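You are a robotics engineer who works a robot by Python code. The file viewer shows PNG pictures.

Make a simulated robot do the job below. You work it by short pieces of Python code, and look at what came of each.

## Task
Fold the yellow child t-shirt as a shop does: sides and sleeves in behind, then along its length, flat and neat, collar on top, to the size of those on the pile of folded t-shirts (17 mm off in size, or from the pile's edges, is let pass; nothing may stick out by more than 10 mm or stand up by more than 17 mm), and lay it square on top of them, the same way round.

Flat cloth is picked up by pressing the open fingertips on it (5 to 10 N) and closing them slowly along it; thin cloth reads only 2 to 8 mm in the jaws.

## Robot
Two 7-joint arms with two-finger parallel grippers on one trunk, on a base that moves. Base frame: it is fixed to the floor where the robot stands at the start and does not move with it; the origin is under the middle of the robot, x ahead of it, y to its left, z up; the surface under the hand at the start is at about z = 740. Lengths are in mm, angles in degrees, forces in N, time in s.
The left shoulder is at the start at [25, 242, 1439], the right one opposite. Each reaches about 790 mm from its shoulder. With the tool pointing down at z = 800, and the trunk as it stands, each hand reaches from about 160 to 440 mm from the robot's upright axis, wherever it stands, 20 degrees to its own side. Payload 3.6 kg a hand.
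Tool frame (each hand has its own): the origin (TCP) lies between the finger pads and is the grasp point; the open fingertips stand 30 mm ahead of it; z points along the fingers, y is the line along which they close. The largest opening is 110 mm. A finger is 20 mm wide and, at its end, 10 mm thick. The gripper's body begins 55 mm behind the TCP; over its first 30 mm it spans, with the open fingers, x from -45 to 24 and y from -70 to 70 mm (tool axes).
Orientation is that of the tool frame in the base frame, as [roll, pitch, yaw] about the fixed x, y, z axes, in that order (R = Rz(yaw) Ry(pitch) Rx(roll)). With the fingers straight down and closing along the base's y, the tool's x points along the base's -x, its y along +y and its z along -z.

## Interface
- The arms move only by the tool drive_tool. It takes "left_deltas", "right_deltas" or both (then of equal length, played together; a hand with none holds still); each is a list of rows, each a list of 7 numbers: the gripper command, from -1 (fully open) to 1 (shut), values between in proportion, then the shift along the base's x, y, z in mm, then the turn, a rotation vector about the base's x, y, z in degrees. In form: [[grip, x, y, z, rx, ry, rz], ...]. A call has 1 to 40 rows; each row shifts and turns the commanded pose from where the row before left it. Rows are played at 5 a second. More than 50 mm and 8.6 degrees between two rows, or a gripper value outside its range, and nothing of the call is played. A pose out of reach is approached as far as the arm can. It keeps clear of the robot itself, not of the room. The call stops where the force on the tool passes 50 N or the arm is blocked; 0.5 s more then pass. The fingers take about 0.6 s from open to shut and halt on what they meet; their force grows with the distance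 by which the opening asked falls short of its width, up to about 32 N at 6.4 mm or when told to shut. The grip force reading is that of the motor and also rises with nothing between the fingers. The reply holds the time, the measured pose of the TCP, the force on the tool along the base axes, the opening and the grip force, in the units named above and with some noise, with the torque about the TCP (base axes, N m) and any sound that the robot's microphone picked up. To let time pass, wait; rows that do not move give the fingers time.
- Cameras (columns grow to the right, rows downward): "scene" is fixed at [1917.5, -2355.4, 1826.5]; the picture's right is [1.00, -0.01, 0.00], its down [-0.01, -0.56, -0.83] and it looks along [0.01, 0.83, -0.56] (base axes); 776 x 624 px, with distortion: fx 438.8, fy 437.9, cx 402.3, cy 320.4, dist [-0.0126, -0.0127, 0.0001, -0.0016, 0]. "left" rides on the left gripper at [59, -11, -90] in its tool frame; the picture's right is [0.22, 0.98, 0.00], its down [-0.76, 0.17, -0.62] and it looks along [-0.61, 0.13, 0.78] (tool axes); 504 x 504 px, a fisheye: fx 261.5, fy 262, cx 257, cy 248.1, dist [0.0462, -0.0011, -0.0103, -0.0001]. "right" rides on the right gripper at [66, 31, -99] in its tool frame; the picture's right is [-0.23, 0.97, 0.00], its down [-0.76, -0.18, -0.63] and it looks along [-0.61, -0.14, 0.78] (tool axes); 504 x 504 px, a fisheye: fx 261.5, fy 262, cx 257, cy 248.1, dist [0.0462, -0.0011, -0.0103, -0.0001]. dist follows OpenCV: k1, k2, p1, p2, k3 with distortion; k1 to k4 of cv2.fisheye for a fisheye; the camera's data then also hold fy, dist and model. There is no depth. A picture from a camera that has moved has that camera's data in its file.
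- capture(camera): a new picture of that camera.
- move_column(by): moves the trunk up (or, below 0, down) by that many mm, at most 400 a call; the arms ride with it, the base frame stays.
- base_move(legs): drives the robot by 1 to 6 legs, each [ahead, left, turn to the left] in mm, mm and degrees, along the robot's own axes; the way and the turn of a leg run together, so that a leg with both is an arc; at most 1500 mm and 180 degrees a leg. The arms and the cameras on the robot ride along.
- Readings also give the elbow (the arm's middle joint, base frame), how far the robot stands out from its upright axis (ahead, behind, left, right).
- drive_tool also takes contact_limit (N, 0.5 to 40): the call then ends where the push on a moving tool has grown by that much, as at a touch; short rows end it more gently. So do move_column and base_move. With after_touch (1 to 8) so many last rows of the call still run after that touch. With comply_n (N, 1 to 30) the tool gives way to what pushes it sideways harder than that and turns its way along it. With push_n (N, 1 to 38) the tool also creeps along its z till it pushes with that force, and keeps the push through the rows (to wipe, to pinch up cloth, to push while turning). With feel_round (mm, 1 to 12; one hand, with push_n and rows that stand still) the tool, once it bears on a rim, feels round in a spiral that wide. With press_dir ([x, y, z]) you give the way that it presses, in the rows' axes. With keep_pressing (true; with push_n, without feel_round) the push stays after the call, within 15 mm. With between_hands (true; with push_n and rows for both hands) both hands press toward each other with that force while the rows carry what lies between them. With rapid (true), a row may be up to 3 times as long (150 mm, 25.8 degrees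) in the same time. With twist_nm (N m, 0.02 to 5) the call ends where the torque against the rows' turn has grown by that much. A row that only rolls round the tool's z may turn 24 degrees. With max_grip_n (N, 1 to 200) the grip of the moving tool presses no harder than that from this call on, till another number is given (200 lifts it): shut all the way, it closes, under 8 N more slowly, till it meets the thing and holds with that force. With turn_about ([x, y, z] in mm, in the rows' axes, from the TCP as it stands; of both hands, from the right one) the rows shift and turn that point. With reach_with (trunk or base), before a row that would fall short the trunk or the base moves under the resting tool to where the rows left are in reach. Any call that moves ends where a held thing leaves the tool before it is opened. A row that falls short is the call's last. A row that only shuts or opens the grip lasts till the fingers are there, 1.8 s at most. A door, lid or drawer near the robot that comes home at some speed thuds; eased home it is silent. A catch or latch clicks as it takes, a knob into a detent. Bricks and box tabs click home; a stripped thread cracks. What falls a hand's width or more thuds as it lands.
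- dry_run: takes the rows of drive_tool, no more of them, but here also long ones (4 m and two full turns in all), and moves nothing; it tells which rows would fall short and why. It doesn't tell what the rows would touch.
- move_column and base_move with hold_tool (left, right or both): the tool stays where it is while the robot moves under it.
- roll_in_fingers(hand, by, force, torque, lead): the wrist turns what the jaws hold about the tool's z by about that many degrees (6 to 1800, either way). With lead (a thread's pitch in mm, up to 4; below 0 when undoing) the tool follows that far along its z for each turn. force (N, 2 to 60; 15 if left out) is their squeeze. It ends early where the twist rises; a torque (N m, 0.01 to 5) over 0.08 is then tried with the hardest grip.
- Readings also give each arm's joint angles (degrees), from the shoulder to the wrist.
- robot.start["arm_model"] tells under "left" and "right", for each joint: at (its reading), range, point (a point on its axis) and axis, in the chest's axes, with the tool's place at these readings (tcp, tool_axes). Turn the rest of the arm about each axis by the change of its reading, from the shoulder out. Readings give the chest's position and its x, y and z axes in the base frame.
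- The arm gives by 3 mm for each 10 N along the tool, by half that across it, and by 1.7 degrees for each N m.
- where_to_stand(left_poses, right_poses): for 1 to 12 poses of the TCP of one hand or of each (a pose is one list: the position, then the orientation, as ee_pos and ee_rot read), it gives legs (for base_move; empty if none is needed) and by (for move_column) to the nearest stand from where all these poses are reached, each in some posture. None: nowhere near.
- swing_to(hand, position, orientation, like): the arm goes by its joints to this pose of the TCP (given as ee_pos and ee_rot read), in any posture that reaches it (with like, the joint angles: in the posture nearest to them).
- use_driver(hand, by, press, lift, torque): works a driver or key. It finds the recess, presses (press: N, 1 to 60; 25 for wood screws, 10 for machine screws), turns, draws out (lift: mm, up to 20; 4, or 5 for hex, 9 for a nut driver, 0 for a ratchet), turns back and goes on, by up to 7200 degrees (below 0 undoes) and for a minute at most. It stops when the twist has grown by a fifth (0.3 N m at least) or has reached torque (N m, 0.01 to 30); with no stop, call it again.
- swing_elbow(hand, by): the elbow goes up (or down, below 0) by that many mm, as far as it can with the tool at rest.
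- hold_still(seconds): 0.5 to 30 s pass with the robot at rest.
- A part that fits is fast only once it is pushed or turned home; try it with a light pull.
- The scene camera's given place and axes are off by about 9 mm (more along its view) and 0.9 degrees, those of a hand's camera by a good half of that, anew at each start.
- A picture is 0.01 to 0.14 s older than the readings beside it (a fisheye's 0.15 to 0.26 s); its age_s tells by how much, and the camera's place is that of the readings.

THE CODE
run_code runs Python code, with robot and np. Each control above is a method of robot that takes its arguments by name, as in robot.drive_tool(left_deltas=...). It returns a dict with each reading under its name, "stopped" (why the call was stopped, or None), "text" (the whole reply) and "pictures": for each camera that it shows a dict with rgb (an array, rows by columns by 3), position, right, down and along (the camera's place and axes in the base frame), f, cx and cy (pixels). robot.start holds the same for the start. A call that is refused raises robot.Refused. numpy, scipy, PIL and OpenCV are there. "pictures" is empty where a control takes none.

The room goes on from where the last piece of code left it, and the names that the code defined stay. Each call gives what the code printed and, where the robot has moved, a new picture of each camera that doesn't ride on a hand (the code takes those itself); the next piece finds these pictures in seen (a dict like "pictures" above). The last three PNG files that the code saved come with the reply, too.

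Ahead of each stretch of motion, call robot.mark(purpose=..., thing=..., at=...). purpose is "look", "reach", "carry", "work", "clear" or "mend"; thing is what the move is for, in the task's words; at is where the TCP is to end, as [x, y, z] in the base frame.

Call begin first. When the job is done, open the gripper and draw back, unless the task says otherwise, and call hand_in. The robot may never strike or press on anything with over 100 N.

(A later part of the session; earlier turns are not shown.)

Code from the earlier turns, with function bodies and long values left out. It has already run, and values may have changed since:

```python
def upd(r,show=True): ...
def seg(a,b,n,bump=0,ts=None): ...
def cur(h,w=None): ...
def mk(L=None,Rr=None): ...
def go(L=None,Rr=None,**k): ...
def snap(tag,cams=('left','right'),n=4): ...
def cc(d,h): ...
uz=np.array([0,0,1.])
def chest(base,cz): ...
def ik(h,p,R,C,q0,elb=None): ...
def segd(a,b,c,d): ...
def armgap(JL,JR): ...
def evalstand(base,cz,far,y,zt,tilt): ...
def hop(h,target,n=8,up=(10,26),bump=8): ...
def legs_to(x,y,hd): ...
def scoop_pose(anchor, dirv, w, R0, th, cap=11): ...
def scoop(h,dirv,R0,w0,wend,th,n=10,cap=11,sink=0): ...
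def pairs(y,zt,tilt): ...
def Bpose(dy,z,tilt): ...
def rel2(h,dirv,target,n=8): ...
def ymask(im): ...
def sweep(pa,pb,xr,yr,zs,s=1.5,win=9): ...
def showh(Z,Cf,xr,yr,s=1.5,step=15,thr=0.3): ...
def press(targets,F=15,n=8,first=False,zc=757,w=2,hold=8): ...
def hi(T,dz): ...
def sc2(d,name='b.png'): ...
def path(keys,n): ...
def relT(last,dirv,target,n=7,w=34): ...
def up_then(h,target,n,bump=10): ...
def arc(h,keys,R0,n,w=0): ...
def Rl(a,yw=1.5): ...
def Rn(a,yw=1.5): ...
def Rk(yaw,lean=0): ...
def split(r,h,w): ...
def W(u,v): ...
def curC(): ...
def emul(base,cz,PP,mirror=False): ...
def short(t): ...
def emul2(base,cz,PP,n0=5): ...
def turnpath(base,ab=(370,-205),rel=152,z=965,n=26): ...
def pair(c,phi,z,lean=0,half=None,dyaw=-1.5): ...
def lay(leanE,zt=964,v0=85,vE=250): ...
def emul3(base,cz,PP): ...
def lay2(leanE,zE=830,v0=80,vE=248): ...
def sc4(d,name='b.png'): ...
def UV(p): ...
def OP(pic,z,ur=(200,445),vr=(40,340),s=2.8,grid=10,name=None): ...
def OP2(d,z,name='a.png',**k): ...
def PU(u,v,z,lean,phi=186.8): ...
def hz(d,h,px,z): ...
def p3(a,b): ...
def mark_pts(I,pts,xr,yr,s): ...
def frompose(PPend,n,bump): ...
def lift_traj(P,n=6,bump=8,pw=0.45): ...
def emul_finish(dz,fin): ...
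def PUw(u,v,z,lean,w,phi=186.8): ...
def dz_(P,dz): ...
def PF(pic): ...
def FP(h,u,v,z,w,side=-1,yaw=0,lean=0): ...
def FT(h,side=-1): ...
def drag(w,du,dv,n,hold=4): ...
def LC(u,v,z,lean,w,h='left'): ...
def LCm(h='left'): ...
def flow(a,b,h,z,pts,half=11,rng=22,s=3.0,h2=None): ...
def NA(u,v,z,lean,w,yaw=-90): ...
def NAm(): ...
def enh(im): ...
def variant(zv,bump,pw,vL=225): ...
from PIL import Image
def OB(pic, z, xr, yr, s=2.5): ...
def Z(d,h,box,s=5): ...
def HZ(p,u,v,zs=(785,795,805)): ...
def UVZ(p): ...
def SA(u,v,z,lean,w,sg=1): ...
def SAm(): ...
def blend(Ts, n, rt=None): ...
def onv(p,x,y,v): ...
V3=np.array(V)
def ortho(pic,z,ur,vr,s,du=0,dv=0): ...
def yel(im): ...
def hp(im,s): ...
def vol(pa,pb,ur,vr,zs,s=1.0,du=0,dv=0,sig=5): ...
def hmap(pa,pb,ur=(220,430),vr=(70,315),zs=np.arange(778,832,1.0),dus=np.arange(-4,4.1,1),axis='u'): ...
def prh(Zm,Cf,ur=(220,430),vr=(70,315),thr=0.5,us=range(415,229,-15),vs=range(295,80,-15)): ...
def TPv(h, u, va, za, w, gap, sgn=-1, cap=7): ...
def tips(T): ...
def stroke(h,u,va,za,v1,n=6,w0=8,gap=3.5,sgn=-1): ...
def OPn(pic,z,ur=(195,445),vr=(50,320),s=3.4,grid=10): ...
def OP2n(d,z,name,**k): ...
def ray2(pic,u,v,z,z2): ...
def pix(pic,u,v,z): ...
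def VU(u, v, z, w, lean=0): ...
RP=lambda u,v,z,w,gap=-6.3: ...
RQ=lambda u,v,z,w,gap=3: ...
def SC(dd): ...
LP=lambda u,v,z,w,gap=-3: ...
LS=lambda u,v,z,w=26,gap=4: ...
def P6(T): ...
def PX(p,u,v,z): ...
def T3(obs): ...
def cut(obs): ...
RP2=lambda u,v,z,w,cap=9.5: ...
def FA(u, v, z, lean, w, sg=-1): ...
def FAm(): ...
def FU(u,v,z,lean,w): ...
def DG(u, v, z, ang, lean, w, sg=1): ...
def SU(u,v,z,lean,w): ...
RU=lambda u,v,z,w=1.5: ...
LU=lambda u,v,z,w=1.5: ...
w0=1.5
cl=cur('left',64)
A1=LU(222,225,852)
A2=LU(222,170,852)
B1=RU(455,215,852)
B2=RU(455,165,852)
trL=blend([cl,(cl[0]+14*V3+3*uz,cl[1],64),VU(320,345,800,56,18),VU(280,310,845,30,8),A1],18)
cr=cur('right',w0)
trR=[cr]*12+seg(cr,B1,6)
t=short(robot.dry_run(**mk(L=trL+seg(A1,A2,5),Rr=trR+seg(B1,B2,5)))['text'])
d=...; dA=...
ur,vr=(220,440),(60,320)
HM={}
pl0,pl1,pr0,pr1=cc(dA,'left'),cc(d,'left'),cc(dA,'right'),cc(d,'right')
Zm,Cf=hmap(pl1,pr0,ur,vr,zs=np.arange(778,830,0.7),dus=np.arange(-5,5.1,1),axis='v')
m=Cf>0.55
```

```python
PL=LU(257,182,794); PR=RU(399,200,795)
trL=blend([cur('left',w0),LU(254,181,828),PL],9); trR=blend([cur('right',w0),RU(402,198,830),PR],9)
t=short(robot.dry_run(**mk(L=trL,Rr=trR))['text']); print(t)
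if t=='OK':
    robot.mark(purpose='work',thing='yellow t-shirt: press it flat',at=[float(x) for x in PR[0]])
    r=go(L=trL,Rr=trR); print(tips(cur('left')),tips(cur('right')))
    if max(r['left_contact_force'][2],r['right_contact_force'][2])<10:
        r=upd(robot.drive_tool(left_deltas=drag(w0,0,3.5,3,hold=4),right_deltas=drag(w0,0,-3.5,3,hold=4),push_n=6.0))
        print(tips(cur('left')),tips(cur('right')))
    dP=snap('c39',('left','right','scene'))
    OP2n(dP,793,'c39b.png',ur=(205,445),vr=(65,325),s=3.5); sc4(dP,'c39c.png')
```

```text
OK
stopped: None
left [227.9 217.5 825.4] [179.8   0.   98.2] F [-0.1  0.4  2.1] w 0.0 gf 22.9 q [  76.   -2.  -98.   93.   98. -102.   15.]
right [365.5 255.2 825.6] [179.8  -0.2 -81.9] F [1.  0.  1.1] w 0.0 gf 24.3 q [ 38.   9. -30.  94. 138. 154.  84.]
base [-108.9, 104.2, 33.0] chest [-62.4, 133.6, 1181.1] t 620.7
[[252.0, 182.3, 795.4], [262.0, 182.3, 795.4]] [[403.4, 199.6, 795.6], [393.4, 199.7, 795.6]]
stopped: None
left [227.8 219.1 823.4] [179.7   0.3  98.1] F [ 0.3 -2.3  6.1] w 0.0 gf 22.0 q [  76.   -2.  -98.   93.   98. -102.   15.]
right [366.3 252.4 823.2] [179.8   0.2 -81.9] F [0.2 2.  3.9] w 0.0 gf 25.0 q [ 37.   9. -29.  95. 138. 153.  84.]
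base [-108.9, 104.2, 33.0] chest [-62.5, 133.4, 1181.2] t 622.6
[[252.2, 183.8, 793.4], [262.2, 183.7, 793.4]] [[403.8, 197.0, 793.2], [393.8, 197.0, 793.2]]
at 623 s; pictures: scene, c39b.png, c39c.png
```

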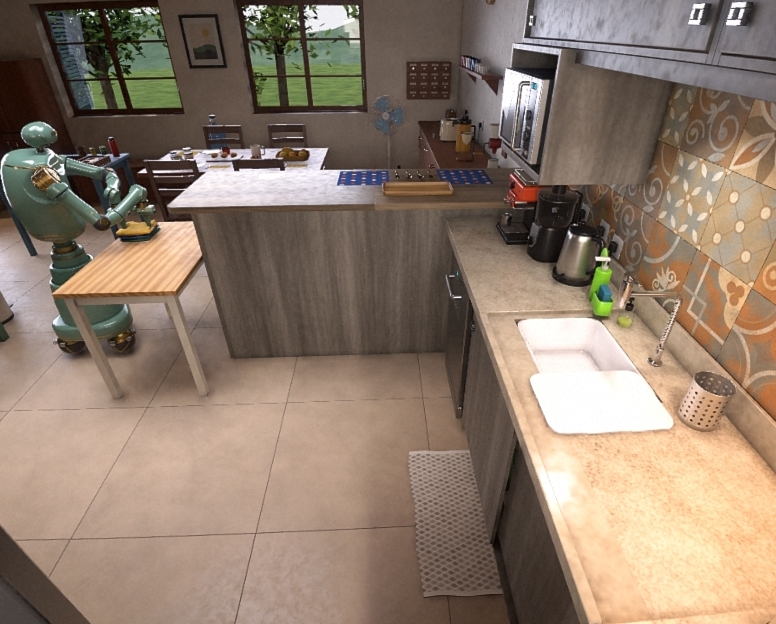

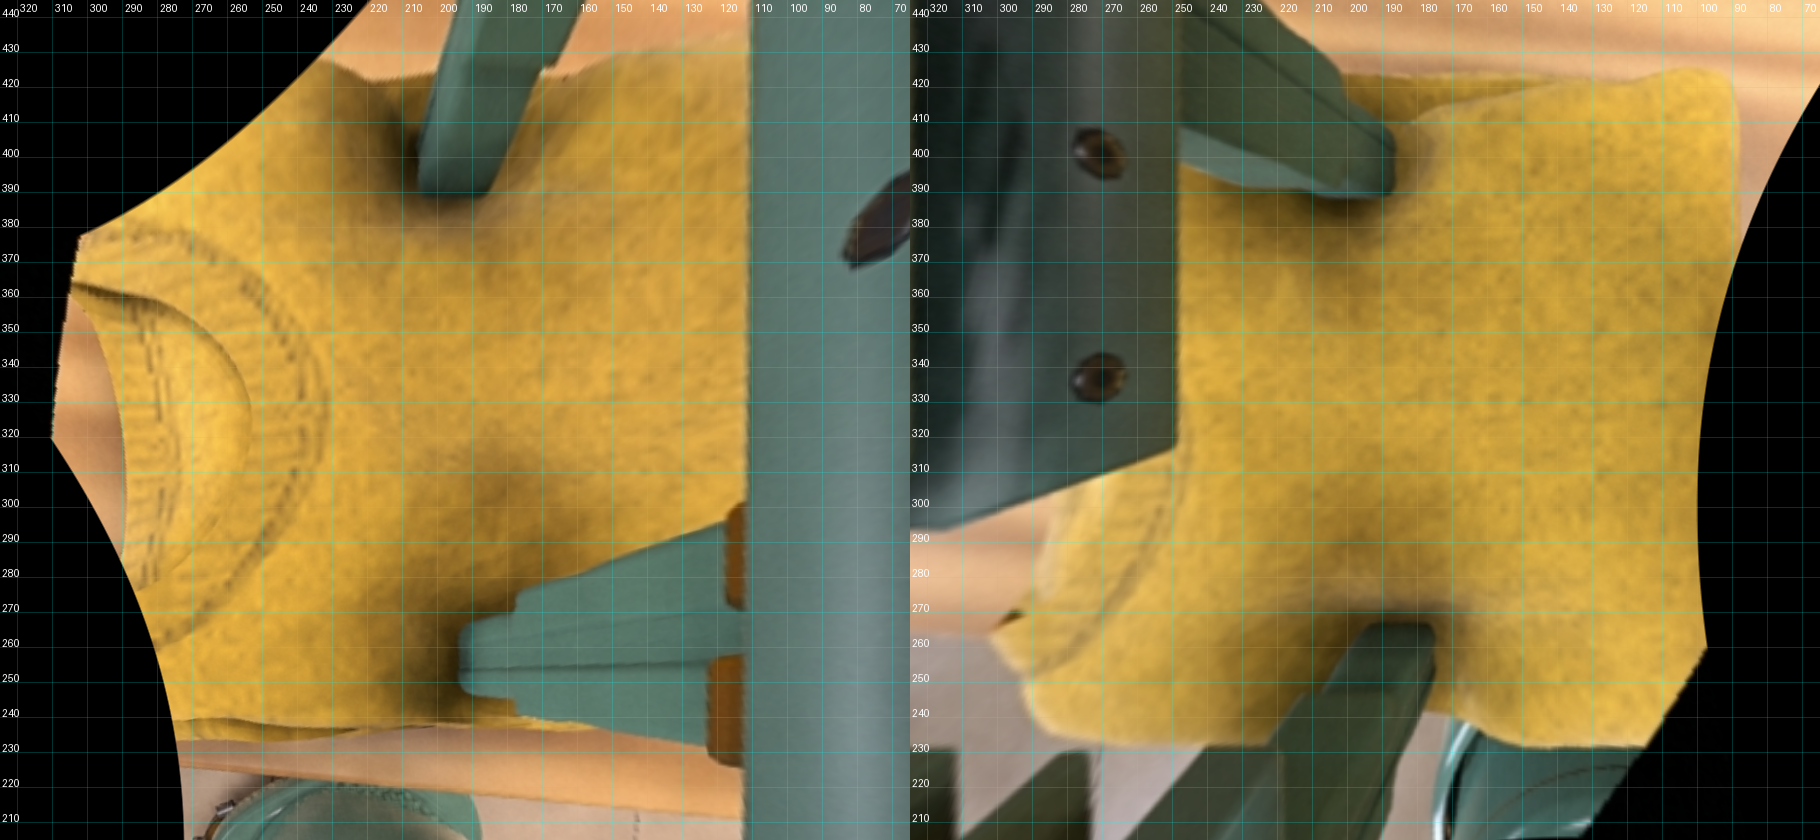

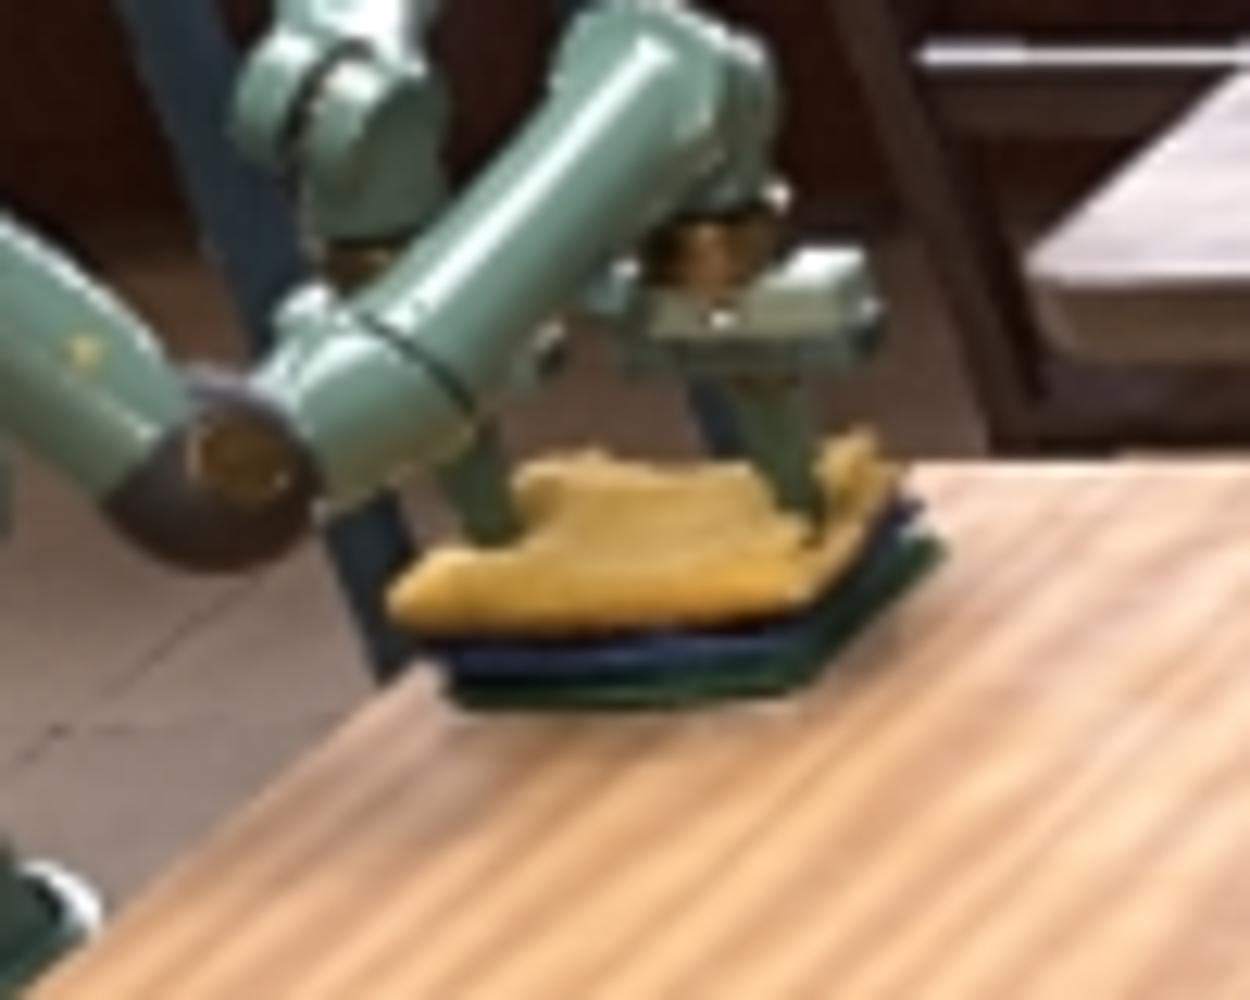

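```python
A1=LU(218,205,852); B1=RU(455,215,852)
cl=cur('left',w0); cr=cur('right',w0)
trL=blend([cl,(cl[0]+28*uz,cl[1],w0),A1],9); trR=blend([cr,(cr[0]+28*uz,cr[1],w0),B1],9)
robot.mark(purpose='reach',thing='yellow t-shirt: corners of the hem',at=[float(x) for x in B1[0]])
r=go(L=trL,Rr=trR); d=snap('c40',('left','right','scene'))
OP2n(d,793,'c40b.png',ur=(205,445),vr=(65,325),s=3.5); sc4(d,'c40c.png')
Zm,Cf=hmap(cc(d,'left'),cc(d,'right'),ur,vr,zs=np.arange(778,830,0.7),dus=np.arange(-3,6.1,1),axis='v')
prh(Zm,Cf,ur,vr,thr=0.4,us=range(409,240,-11),vs=range(297,80,-12))
m=Cf>0.55; print(np.percentile(Zm[m],[5,25,50,75,95,99]))
```

```text
stopped: None
left [185.5 235.8 880.2] [-179.9   -0.5   98.2] F [ 0.4 -0.1  0.3] w 0.0 gf 22.4 q [  84.    3.  -98.  109.  107. -105.   26.]
right [419.1 277.6 879.9] [180.   -0.2 -81.3] F [ 0.2 -0.2 -0.1] w 0.0 gf 25.0 q [ 51.   8. -30.  84. 139. 158.  77.]
base [-108.9, 104.2, 33.0] chest [-62.1, 133.6, 1180.9] t 625.0
offset 2.0 [ 2568.  2692.  3291.  5302.  8884. 10601.  8581.  4908.  2915.  2538.]
      297  285  273  261  249  237  225  213  201  189  177  165  153  141  129  117  105   93   81
 409    .  780    .  806  810  810  811  802  810  810  810  813  813  813  810  809    .    .    .
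 398    .  791  806  807  810  810  810  811  810  810  809  812  813  811  808  807    .    .    .
 387    .  778  804  806  806  806  808  805  805  806  808  809  807  806  804  804    .    .    .
 376    .    .  799  803  803  803  802  802  805  805  806  806  801  802  802  803    .    .    .
 365  789  792  782  801  802  802  801  801  801  801  800  799  799  799  800  801    .    .    .
 354    .  792  783  800  801  802  801  799  799  799  799  799  799  799  799  822    .    .    .
 343    .  784  785  785  801  801  800  799  798  798  798  798  798  798  798  824    .    .    .
 332    .  784  803  799  801  802  800  798  798  798  798  798  798  797  798  821    .    .    .
 321    .  784    .  799  801  801  801  799  799  798  798  798  798  799  800  821    .    .    .
 310    .  785    .  795  801  802  803  801  801  799  799  800  799  801  806  821    .    .    .
 299    .    .  792  802  802  805  806  807  806  805  803  802  806  806  808  819    .    .    .
 288    .    .  801  802  803  806  808  810  809  808  807  806  806  807  808  810    .    .    .
 277    .    .  800  801  803  806  808  809  810  809  808  806  806  806  808  801  793    .    .
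 266    .  787  800  802  804  806  807  808  807  807  806  805  806  821  808  799    .    .    .
 255    .    .  800  803  805  806  807  806  806  804  805  805  779    .    .    .    .    .    .
 244    .    .  787    .    .    .  780  778  803  799  800    .    .    .    .    .    .    .    .
[792.  799.7 803.2 807.4 811.6 822.1]
at 625 s; pictures: scene, c40b.png, c40c.png
```

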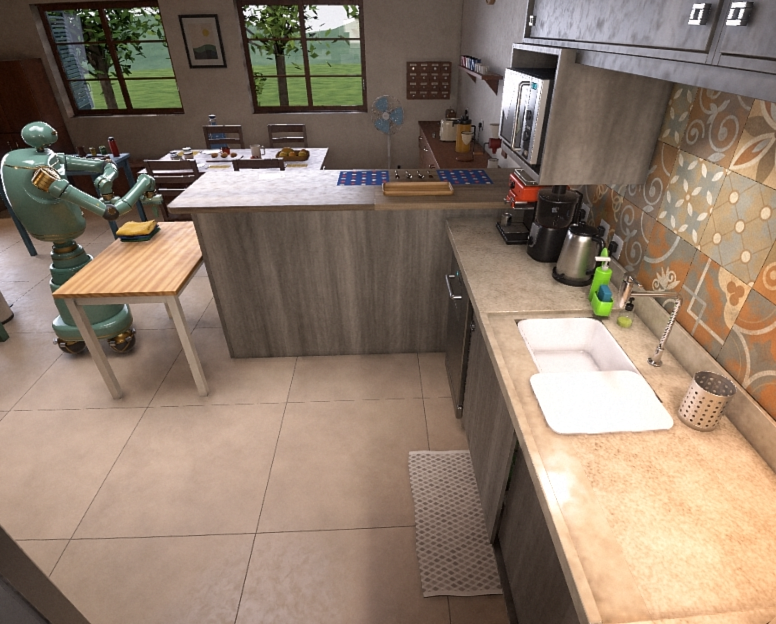

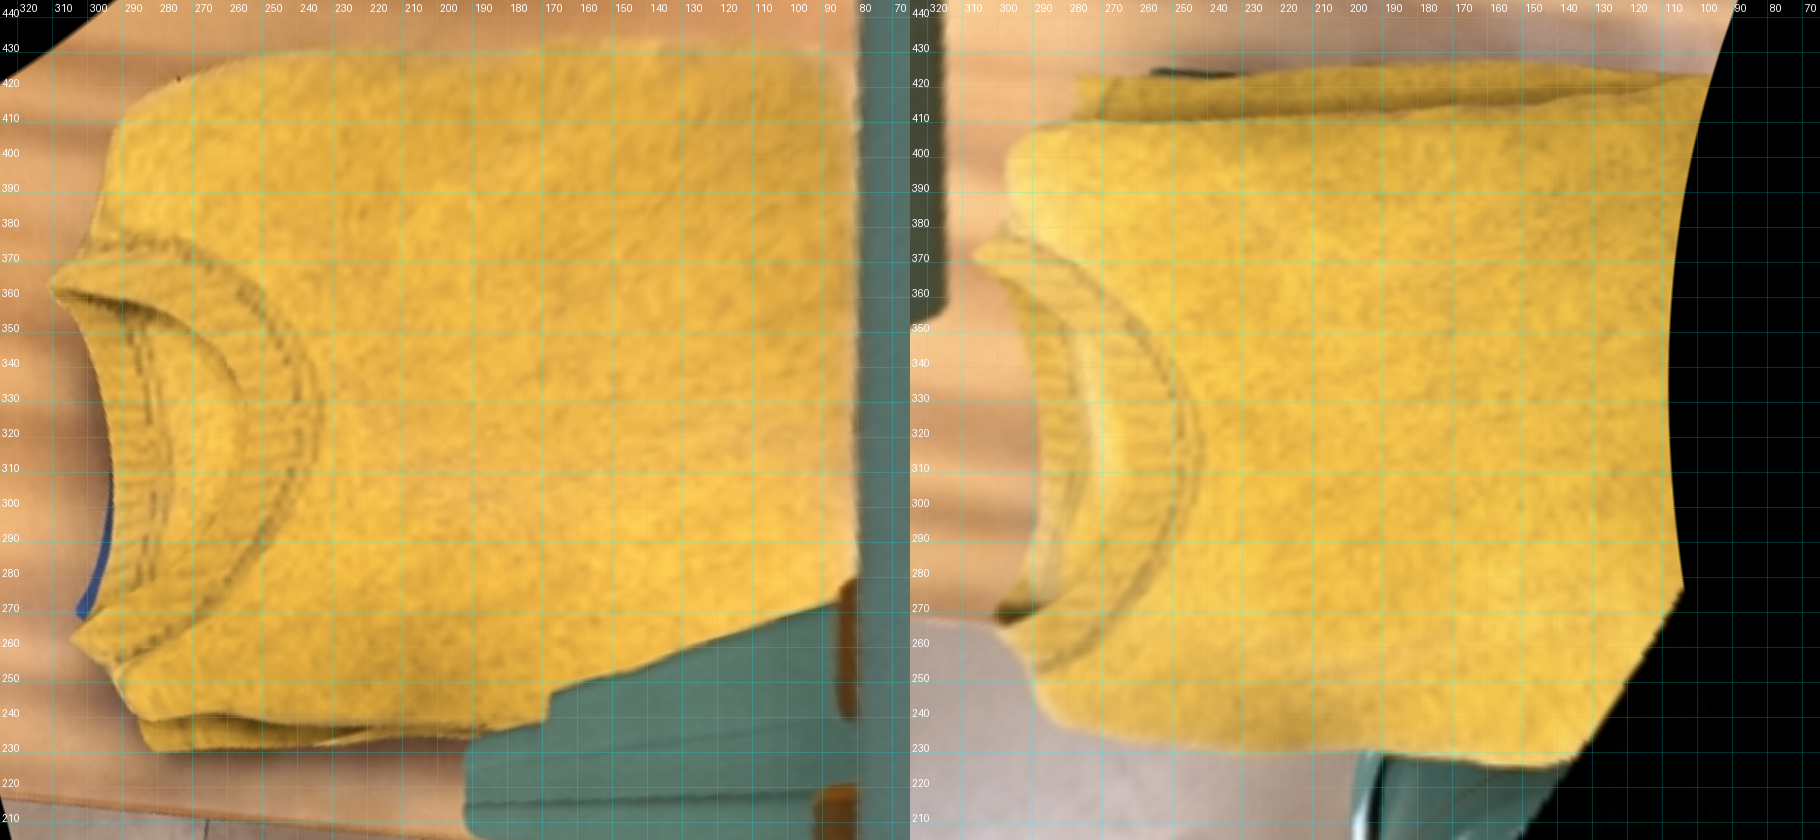

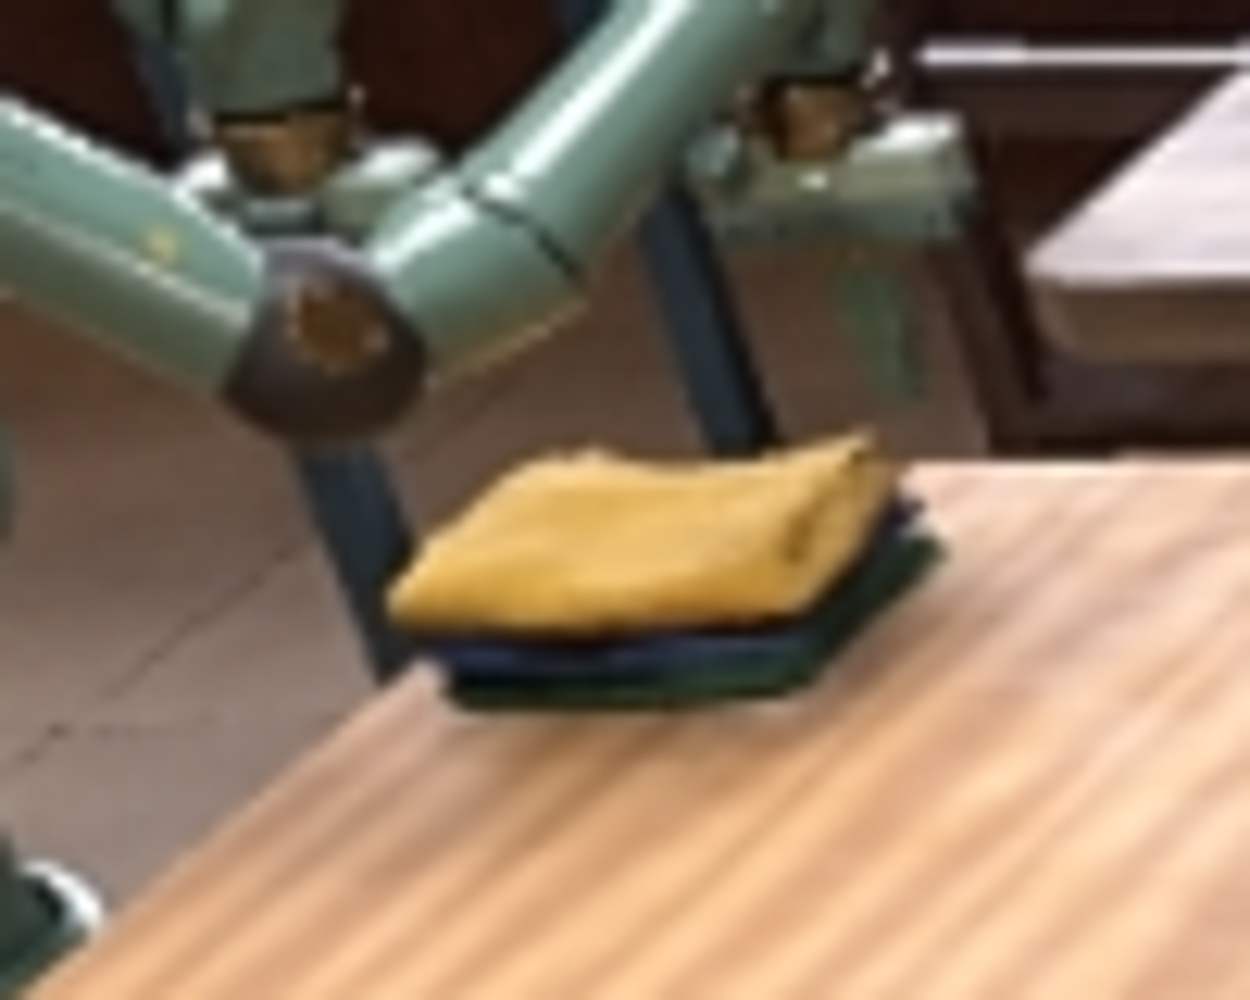

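```python
def RL(uf,v,z,lean=10,w=1.5):
    # shut right hand; (uf,z) = leading (inner) bottom edge of the finger block
    a=np.radians(lean); k=10+w
    return FA(uf+k*np.cos(a),v,z-k*np.sin(a),lean,w,-1)
LL=lambda uf,v,z: LU(uf-10,v,z)
trL=blend([cur('left',w0),LL(222,262,820),LL(222,272,792),LL(226,273,783.5)],9)+seg(LL(226,273,783.5),LL(240,273,784.6),6)
trR=blend([cur('right',w0),RL(438,258,822,6),RL(437,266,794),RL(432,267,786)],9)+seg(RL(432,267,786),RL(411,267,786.3),6)
trL+=[trL[-1]]*2; trR+=[trR[-1]]*2
ex=[RL(435,240,786),RL(432,205,786),RL(412,205,786),RL(435,175,786),RL(432,145,786),RL(413,145,786)]
t=short(robot.dry_run(**mk(L=trL,Rr=trR))['text']); print(t, short(robot.dry_run(**mk(Rr=trR+ex))['text']))
if t=='OK':
    robot.mark(purpose='work',thing='yellow t-shirt: pat the hem end in',at=[float(x) for x in trR[-1][0]])
    r=go(L=trL,Rr=trR); print(tips(cur('left')),tips(cur('right')))
    dP=snap('c41',('left','right','scene'))
    Image.fromarray(np.hstack([Z(dP,'left',(140,40,440,300),3),Z(dP,'right',(130,40,430,300),3)])).save('c41a.png')
    OP2n(dP,790,'c41b.png',ur=(205,445),vr=(65,325),s=3.5); sc4(dP,'c41c.png')
```

```text
OK OK
stopped: None
left [188.3 303.3 814.7] [-179.8    0.1   98.2] F [-0.3  0.   0.2] w 0.0 gf 22.7 q [  75.   14.  -98.  106.   95. -100.   11.]
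right [383.8 325.2 813.9] [170.2   0.2 -82. ] F [ 0.7  0.1 -0.4] w 0.0 gf 25.3 q [ 49.  -6. -20.  64. 140. 143.  82.]
base [-108.9, 104.2, 33.0] chest [-62.3, 133.6, 1181.3] t 628.4
[[225.0, 272.9, 784.7], [235.0, 272.9, 784.7]] [[426.5, 266.5, 783.5], [416.7, 266.5, 785.2]]
at 628 s; pictures: scene, c41a.png, c41b.png, c41c.png
```

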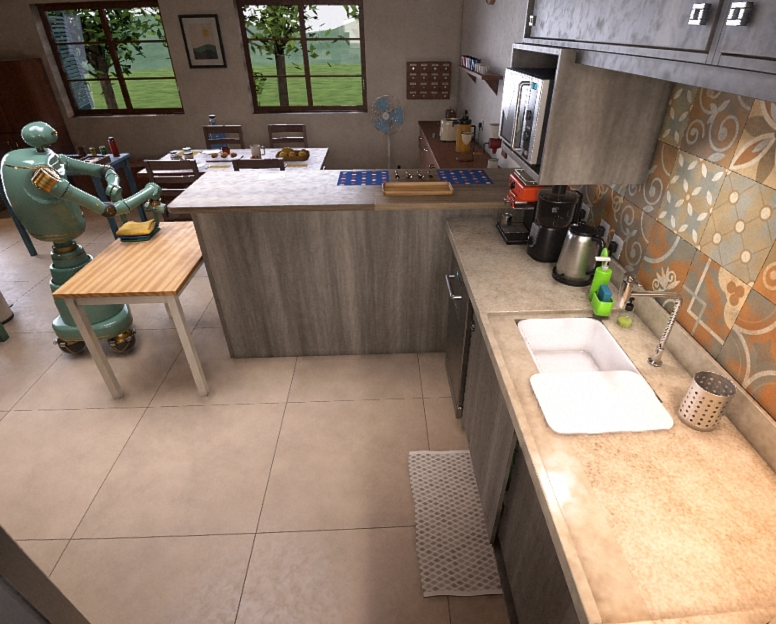

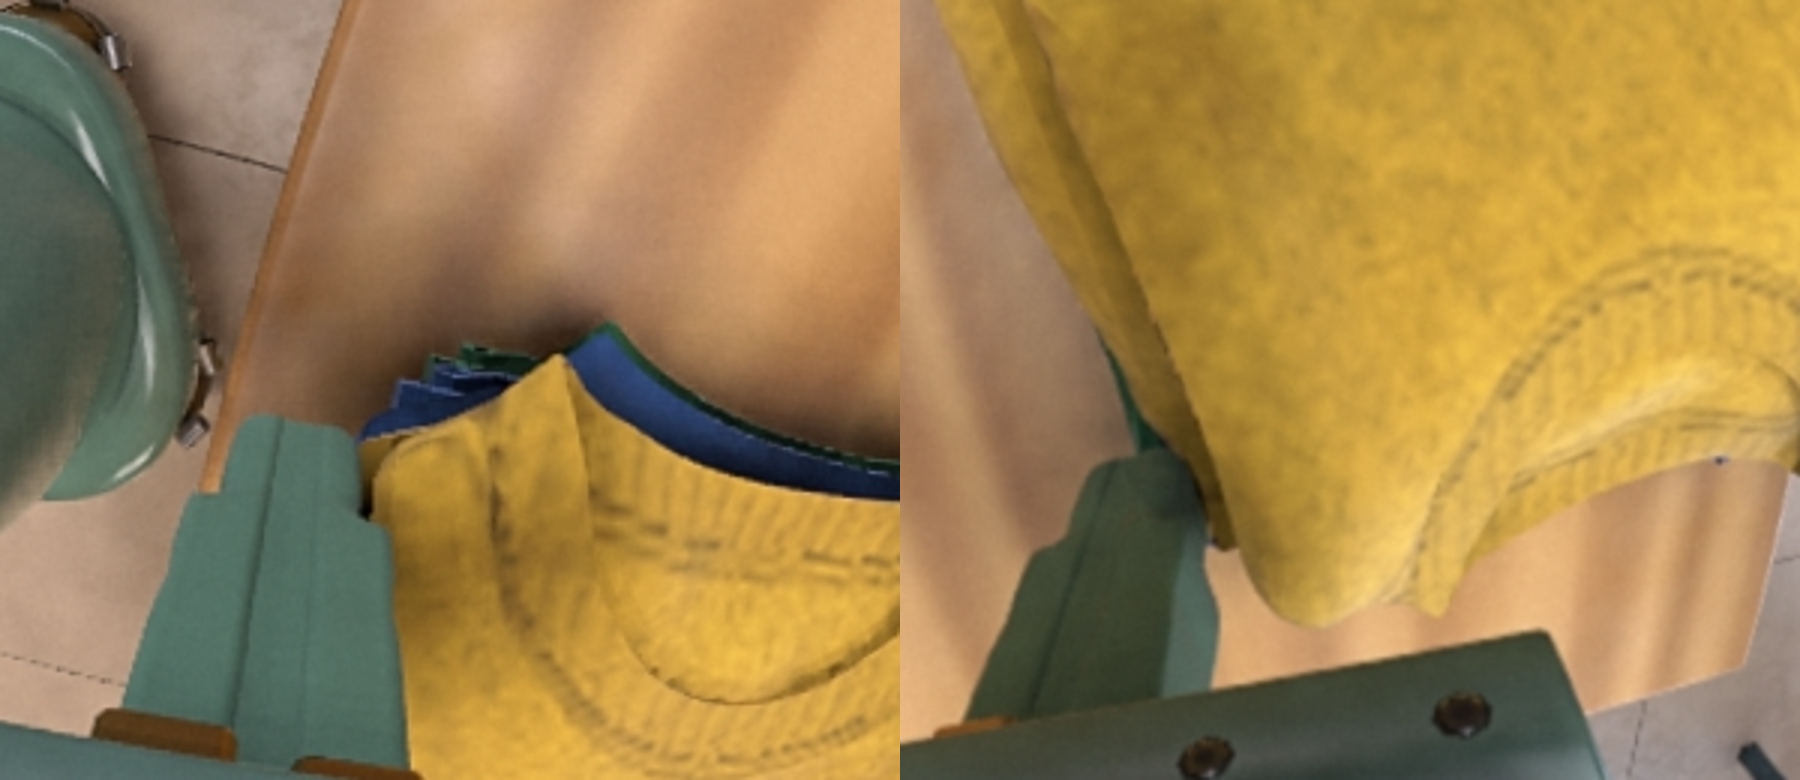

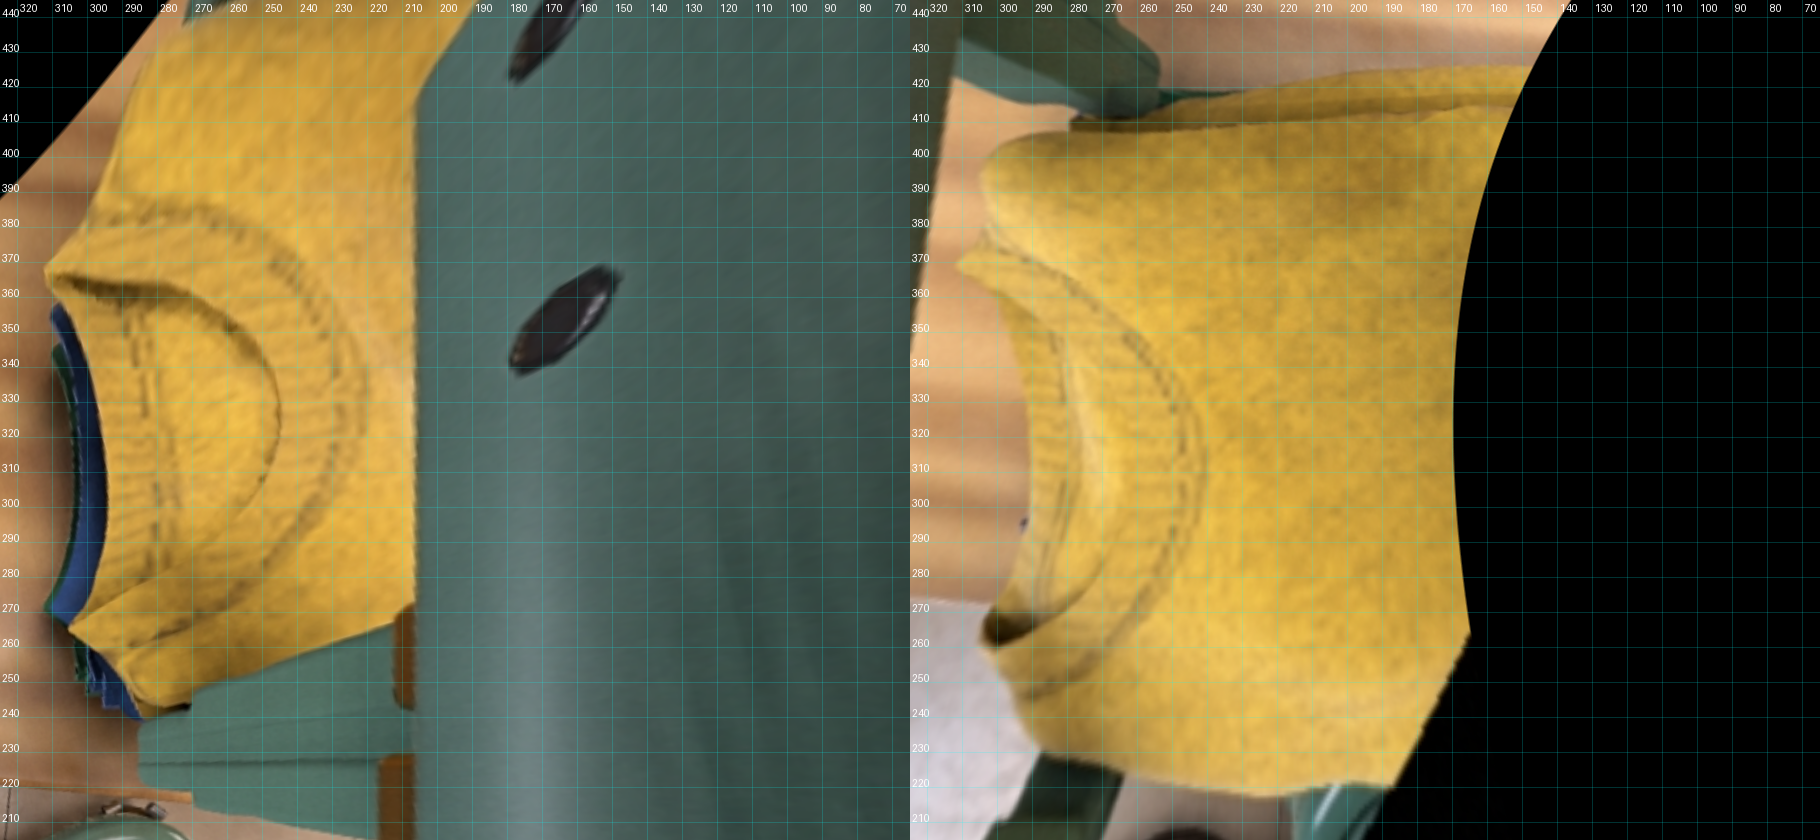

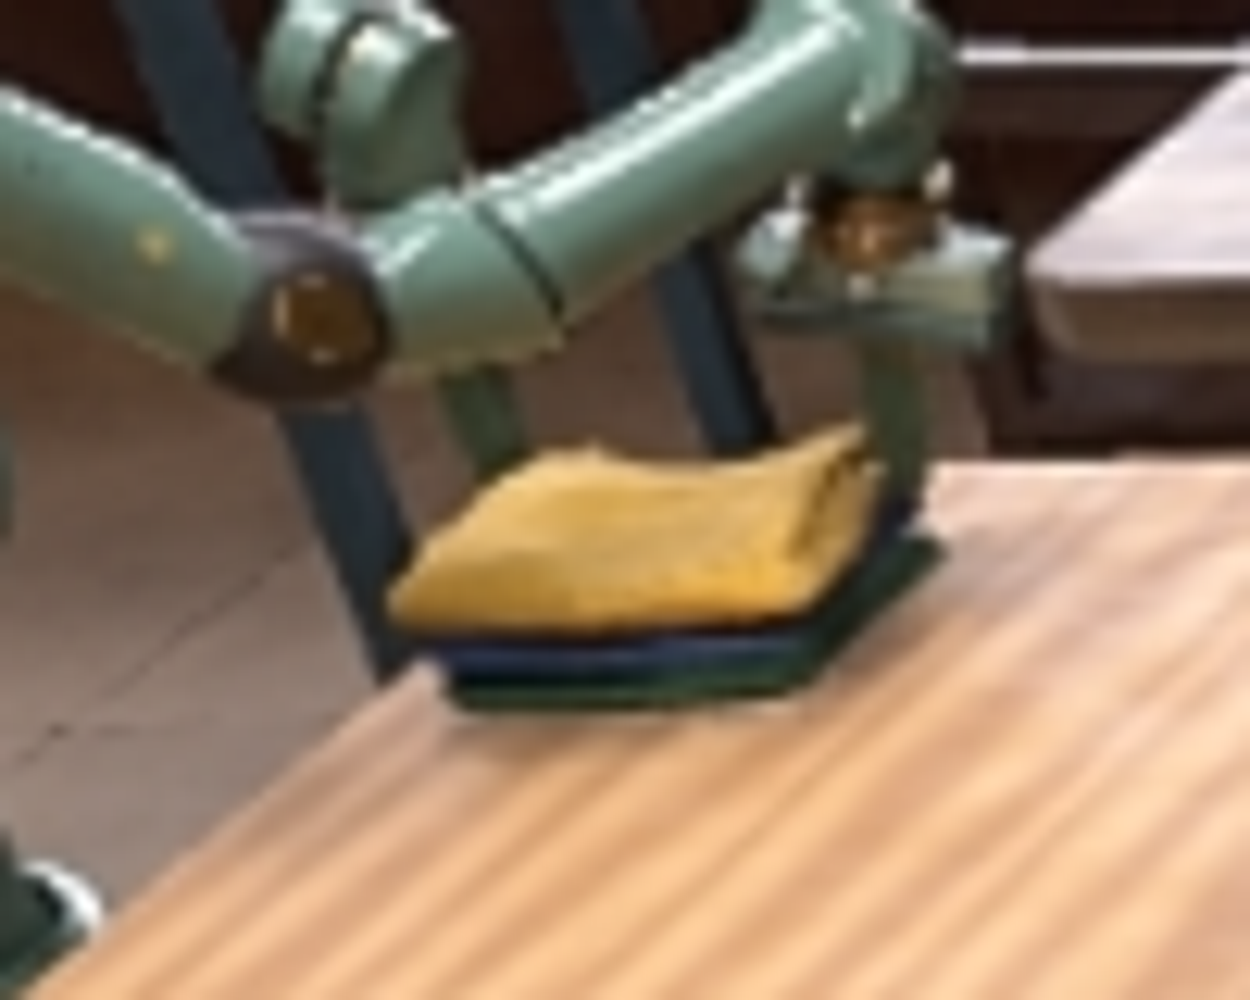

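```python
trL=blend([cur('left',w0),LL(226,266,784.5),LL(223,225,784),LL(226,184,784)],8)+seg(LL(226,184,784),LL(238,180,784.6),6)
trR=blend([cur('right',w0),RL(430,261,786),RL(436,215,786),RL(433,173,786)],8)+seg(RL(433,173,786),RL(412,169,786.3),6)
trL+=[trL[-1]]*2; trR+=[trR[-1]]*2
t=short(robot.dry_run(**mk(L=trL,Rr=trR))['text']); print(t)
if t=='OK':
    robot.mark(purpose='work',thing='yellow t-shirt: pat the sides in',at=[float(x) for x in trR[-1][0]])
    r=go(L=trL,Rr=trR); print(tips(cur('left')),tips(cur('right')))
    dP=snap('c42',('left','right','scene'))
    OP2n(dP,790,'c42b.png',ur=(205,445),vr=(65,325),s=3.5); sc4(dP,'c42c.png')
```

```text
OK
stopped: None
left [199.6 211.1 814.5] [179.7   0.1  98.7] F [-0.1  0.2  0.1] w 0.0 gf 22.2 q [  74.   -1. -101.   99.   96. -102.   21.]
right [398.7 229.8 813.8] [169.9  -0.1 -81.6] F [ 0.7 -0.2  0. ] w 0.0 gf 24.9 q [ 41.  10. -24.  83. 144. 156.  74.]
base [-108.9, 104.2, 33.0] chest [-62.2, 133.6, 1181.0] t 631.7
[[223.1, 180.0, 784.5], [233.1, 180.1, 784.5]] [[427.4, 169.8, 783.4], [417.5, 169.8, 785.1]]
at 632 s; pictures: scene, c42b.png, c42c.png
```

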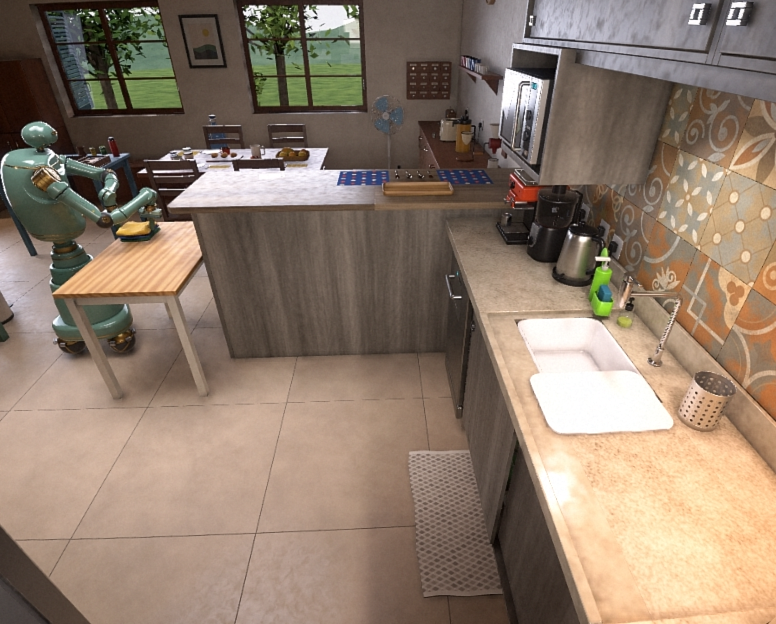

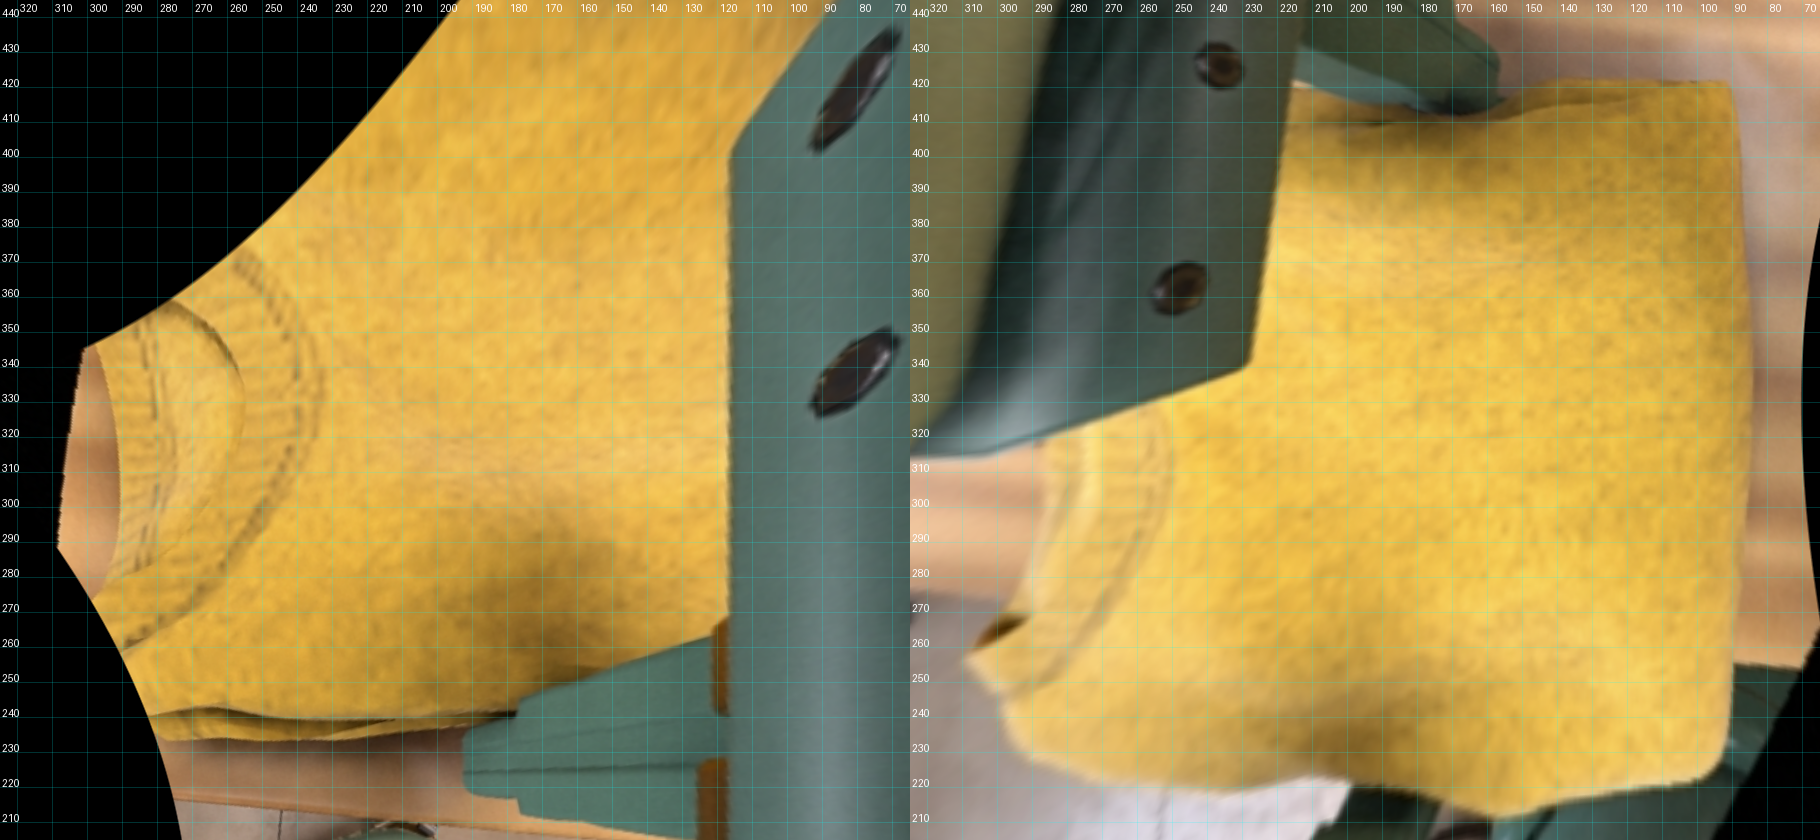

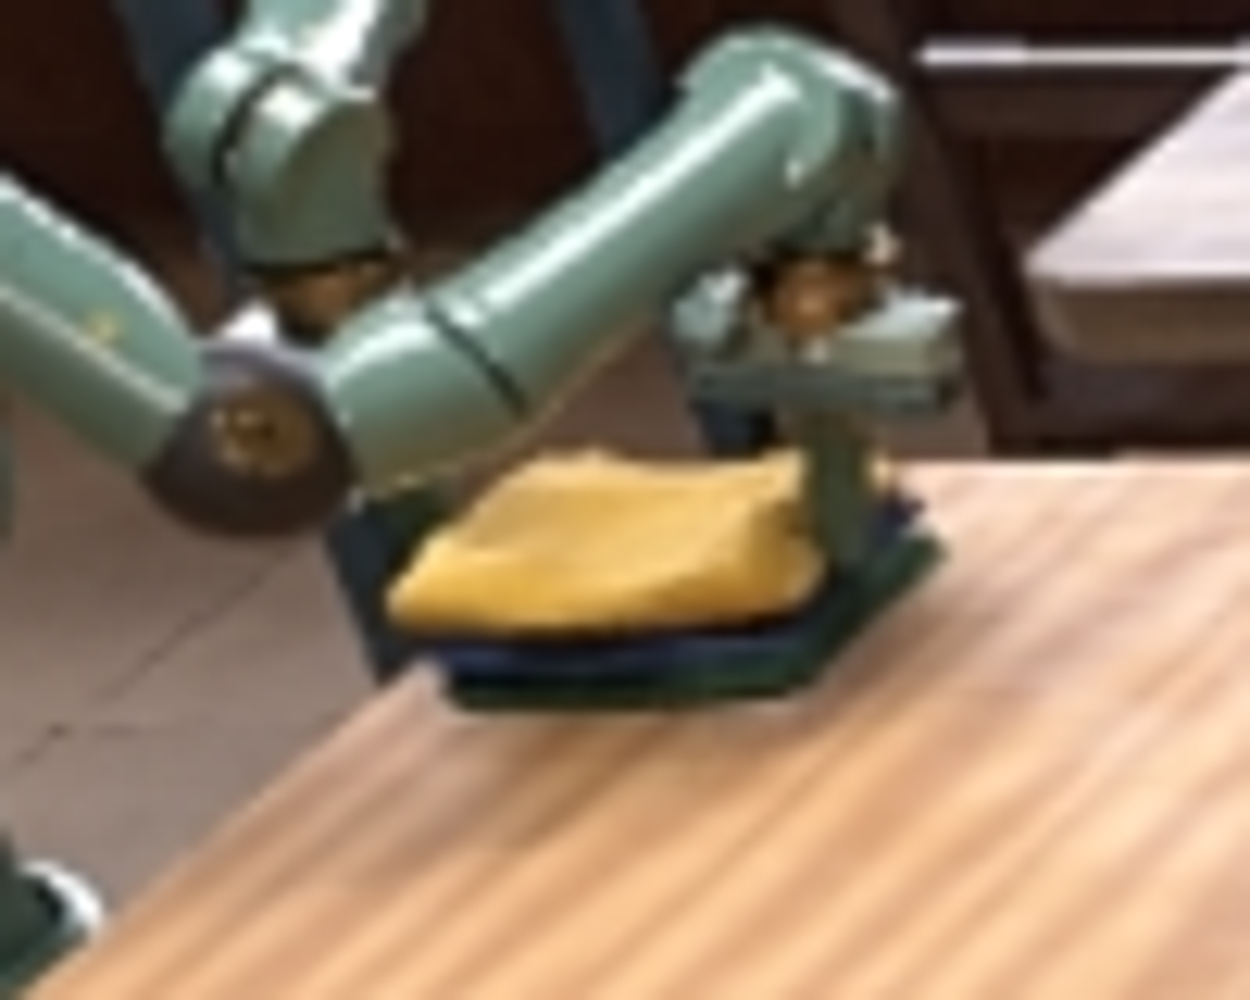

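```python
A1=LU(210,205,852); B1=RU(455,205,852)
trL=blend([cur('left',w0),LL(225,181,787),LL(220,188,815),A1],9)
trR=blend([cur('right',w0),RL(432,170,788),RL(440,180,815,6),B1],9)
t=short(robot.dry_run(**mk(L=trL,Rr=trR))['text']); print(t)
def check(tag):
    d=snap(tag,('left','right','scene'))
    OP2n(d,793,tag+'b.png',ur=(205,445),vr=(65,325),s=3.5); sc4(d,tag+'c.png')
    Zm,Cf=hmap(cc(d,'left'),cc(d,'right'),ur,vr,zs=np.arange(778,830,0.7),dus=np.arange(-3,6.1,1),axis='v')
    prh(Zm,Cf,ur,vr,thr=0.4,us=range(409,240,-11),vs=range(297,80,-12))
    m=Cf>0.55; print(np.percentile(Zm[m],[5,25,50,75,95,99]))
    return d
if t=='OK':
    robot.mark(purpose='clear',thing='yellow t-shirt',at=[float(x) for x in B1[0]])
    r=go(L=trL,Rr=trR); d=check('c43')
```

```text
OK
stopped: None
left [177.9 233.2 882.2] [-179.8    0.1   98.2] F [0.2 0.2 0.2] w 0.0 gf 22.8 q [  84.    4.  -97.  111.  107. -106.   27.]
right [420.9 268.6 882.2] [179.9  -0.3 -82. ] F [ 0.8 -0.1 -0.2] w 0.0 gf 25.1 q [ 51.  10. -31.  86. 141. 160.  78.]
base [-108.9, 104.2, 33.0] chest [-62.2, 133.6, 1180.9] t 633.9
offset 2.0 [ 2657.  2811.  3525.  6277. 10205. 11123.  8094.  4155.  2651.  2430.]
      297  285  273  261  249  237  225  213  201  189  177  165  153  141  129  117  105   93   81
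 409    .    .    .  797  812  813  813    .  796  812  813  812  813    .  811  810    .    .    .
 398  785  795  809  810  813  813  813  813  813  780  813  814  815  814  810  808  808    .    .
 387    .  782  806  809  810  808  811  806  806  808  809  810  808  808  806  806  790  789    .
 376    .    .    .  806  805  804  803  803  805  806  807  806  806  802  803  804  805    .    .
 365    .    .  801  802  803  803  802  802  802  801  801  800  800  801  801  802    .    .    .
 354    .  794  809  801  802  803  801  799  800  800  799  799  799  799  800  800    .    .    .
 343    .  785  787  787  801  802  801  799  799  799  799  799  799  799  799  799    .    .    .
 332    .  785    .  800  801  802  801  799  799  799  799  799  799  799  799  800  801    .    .
 321    .  785    .  800  801  803  801  800  799  799  799  799  799  801  801  800  810    .    .
 310    .  786    .  796  803  803  804  803  801  800  799  800  801  801  806  806  808    .    .
 299    .    .  793  803  803  806  807  808  806  806  804  803  822  807  809  810  808    .    .
 288    .    .  795  803  804  808  809  810  810  809  806  806  807  808  810  810  810    .    .
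 277    .    .  801  803  805  808  809  810  810  810  808  807  807  808  810  810  808    .    .
 266    .  789  801  803  806  808  808  809  809  808  807  807  807  809  810  810  792    .    .
 255    .    .  802  804  807  808  808  808  808  808  808  808  811  813  815    .    .    .    .
 244    .    .  789    .    .    .  783  806    .  802  802    .    .    .    .    .    .    .    .
[795.5 800.4 803.9 808.8 813.  815.1]
at 634 s; pictures: scene, c43b.png, c43c.png
```

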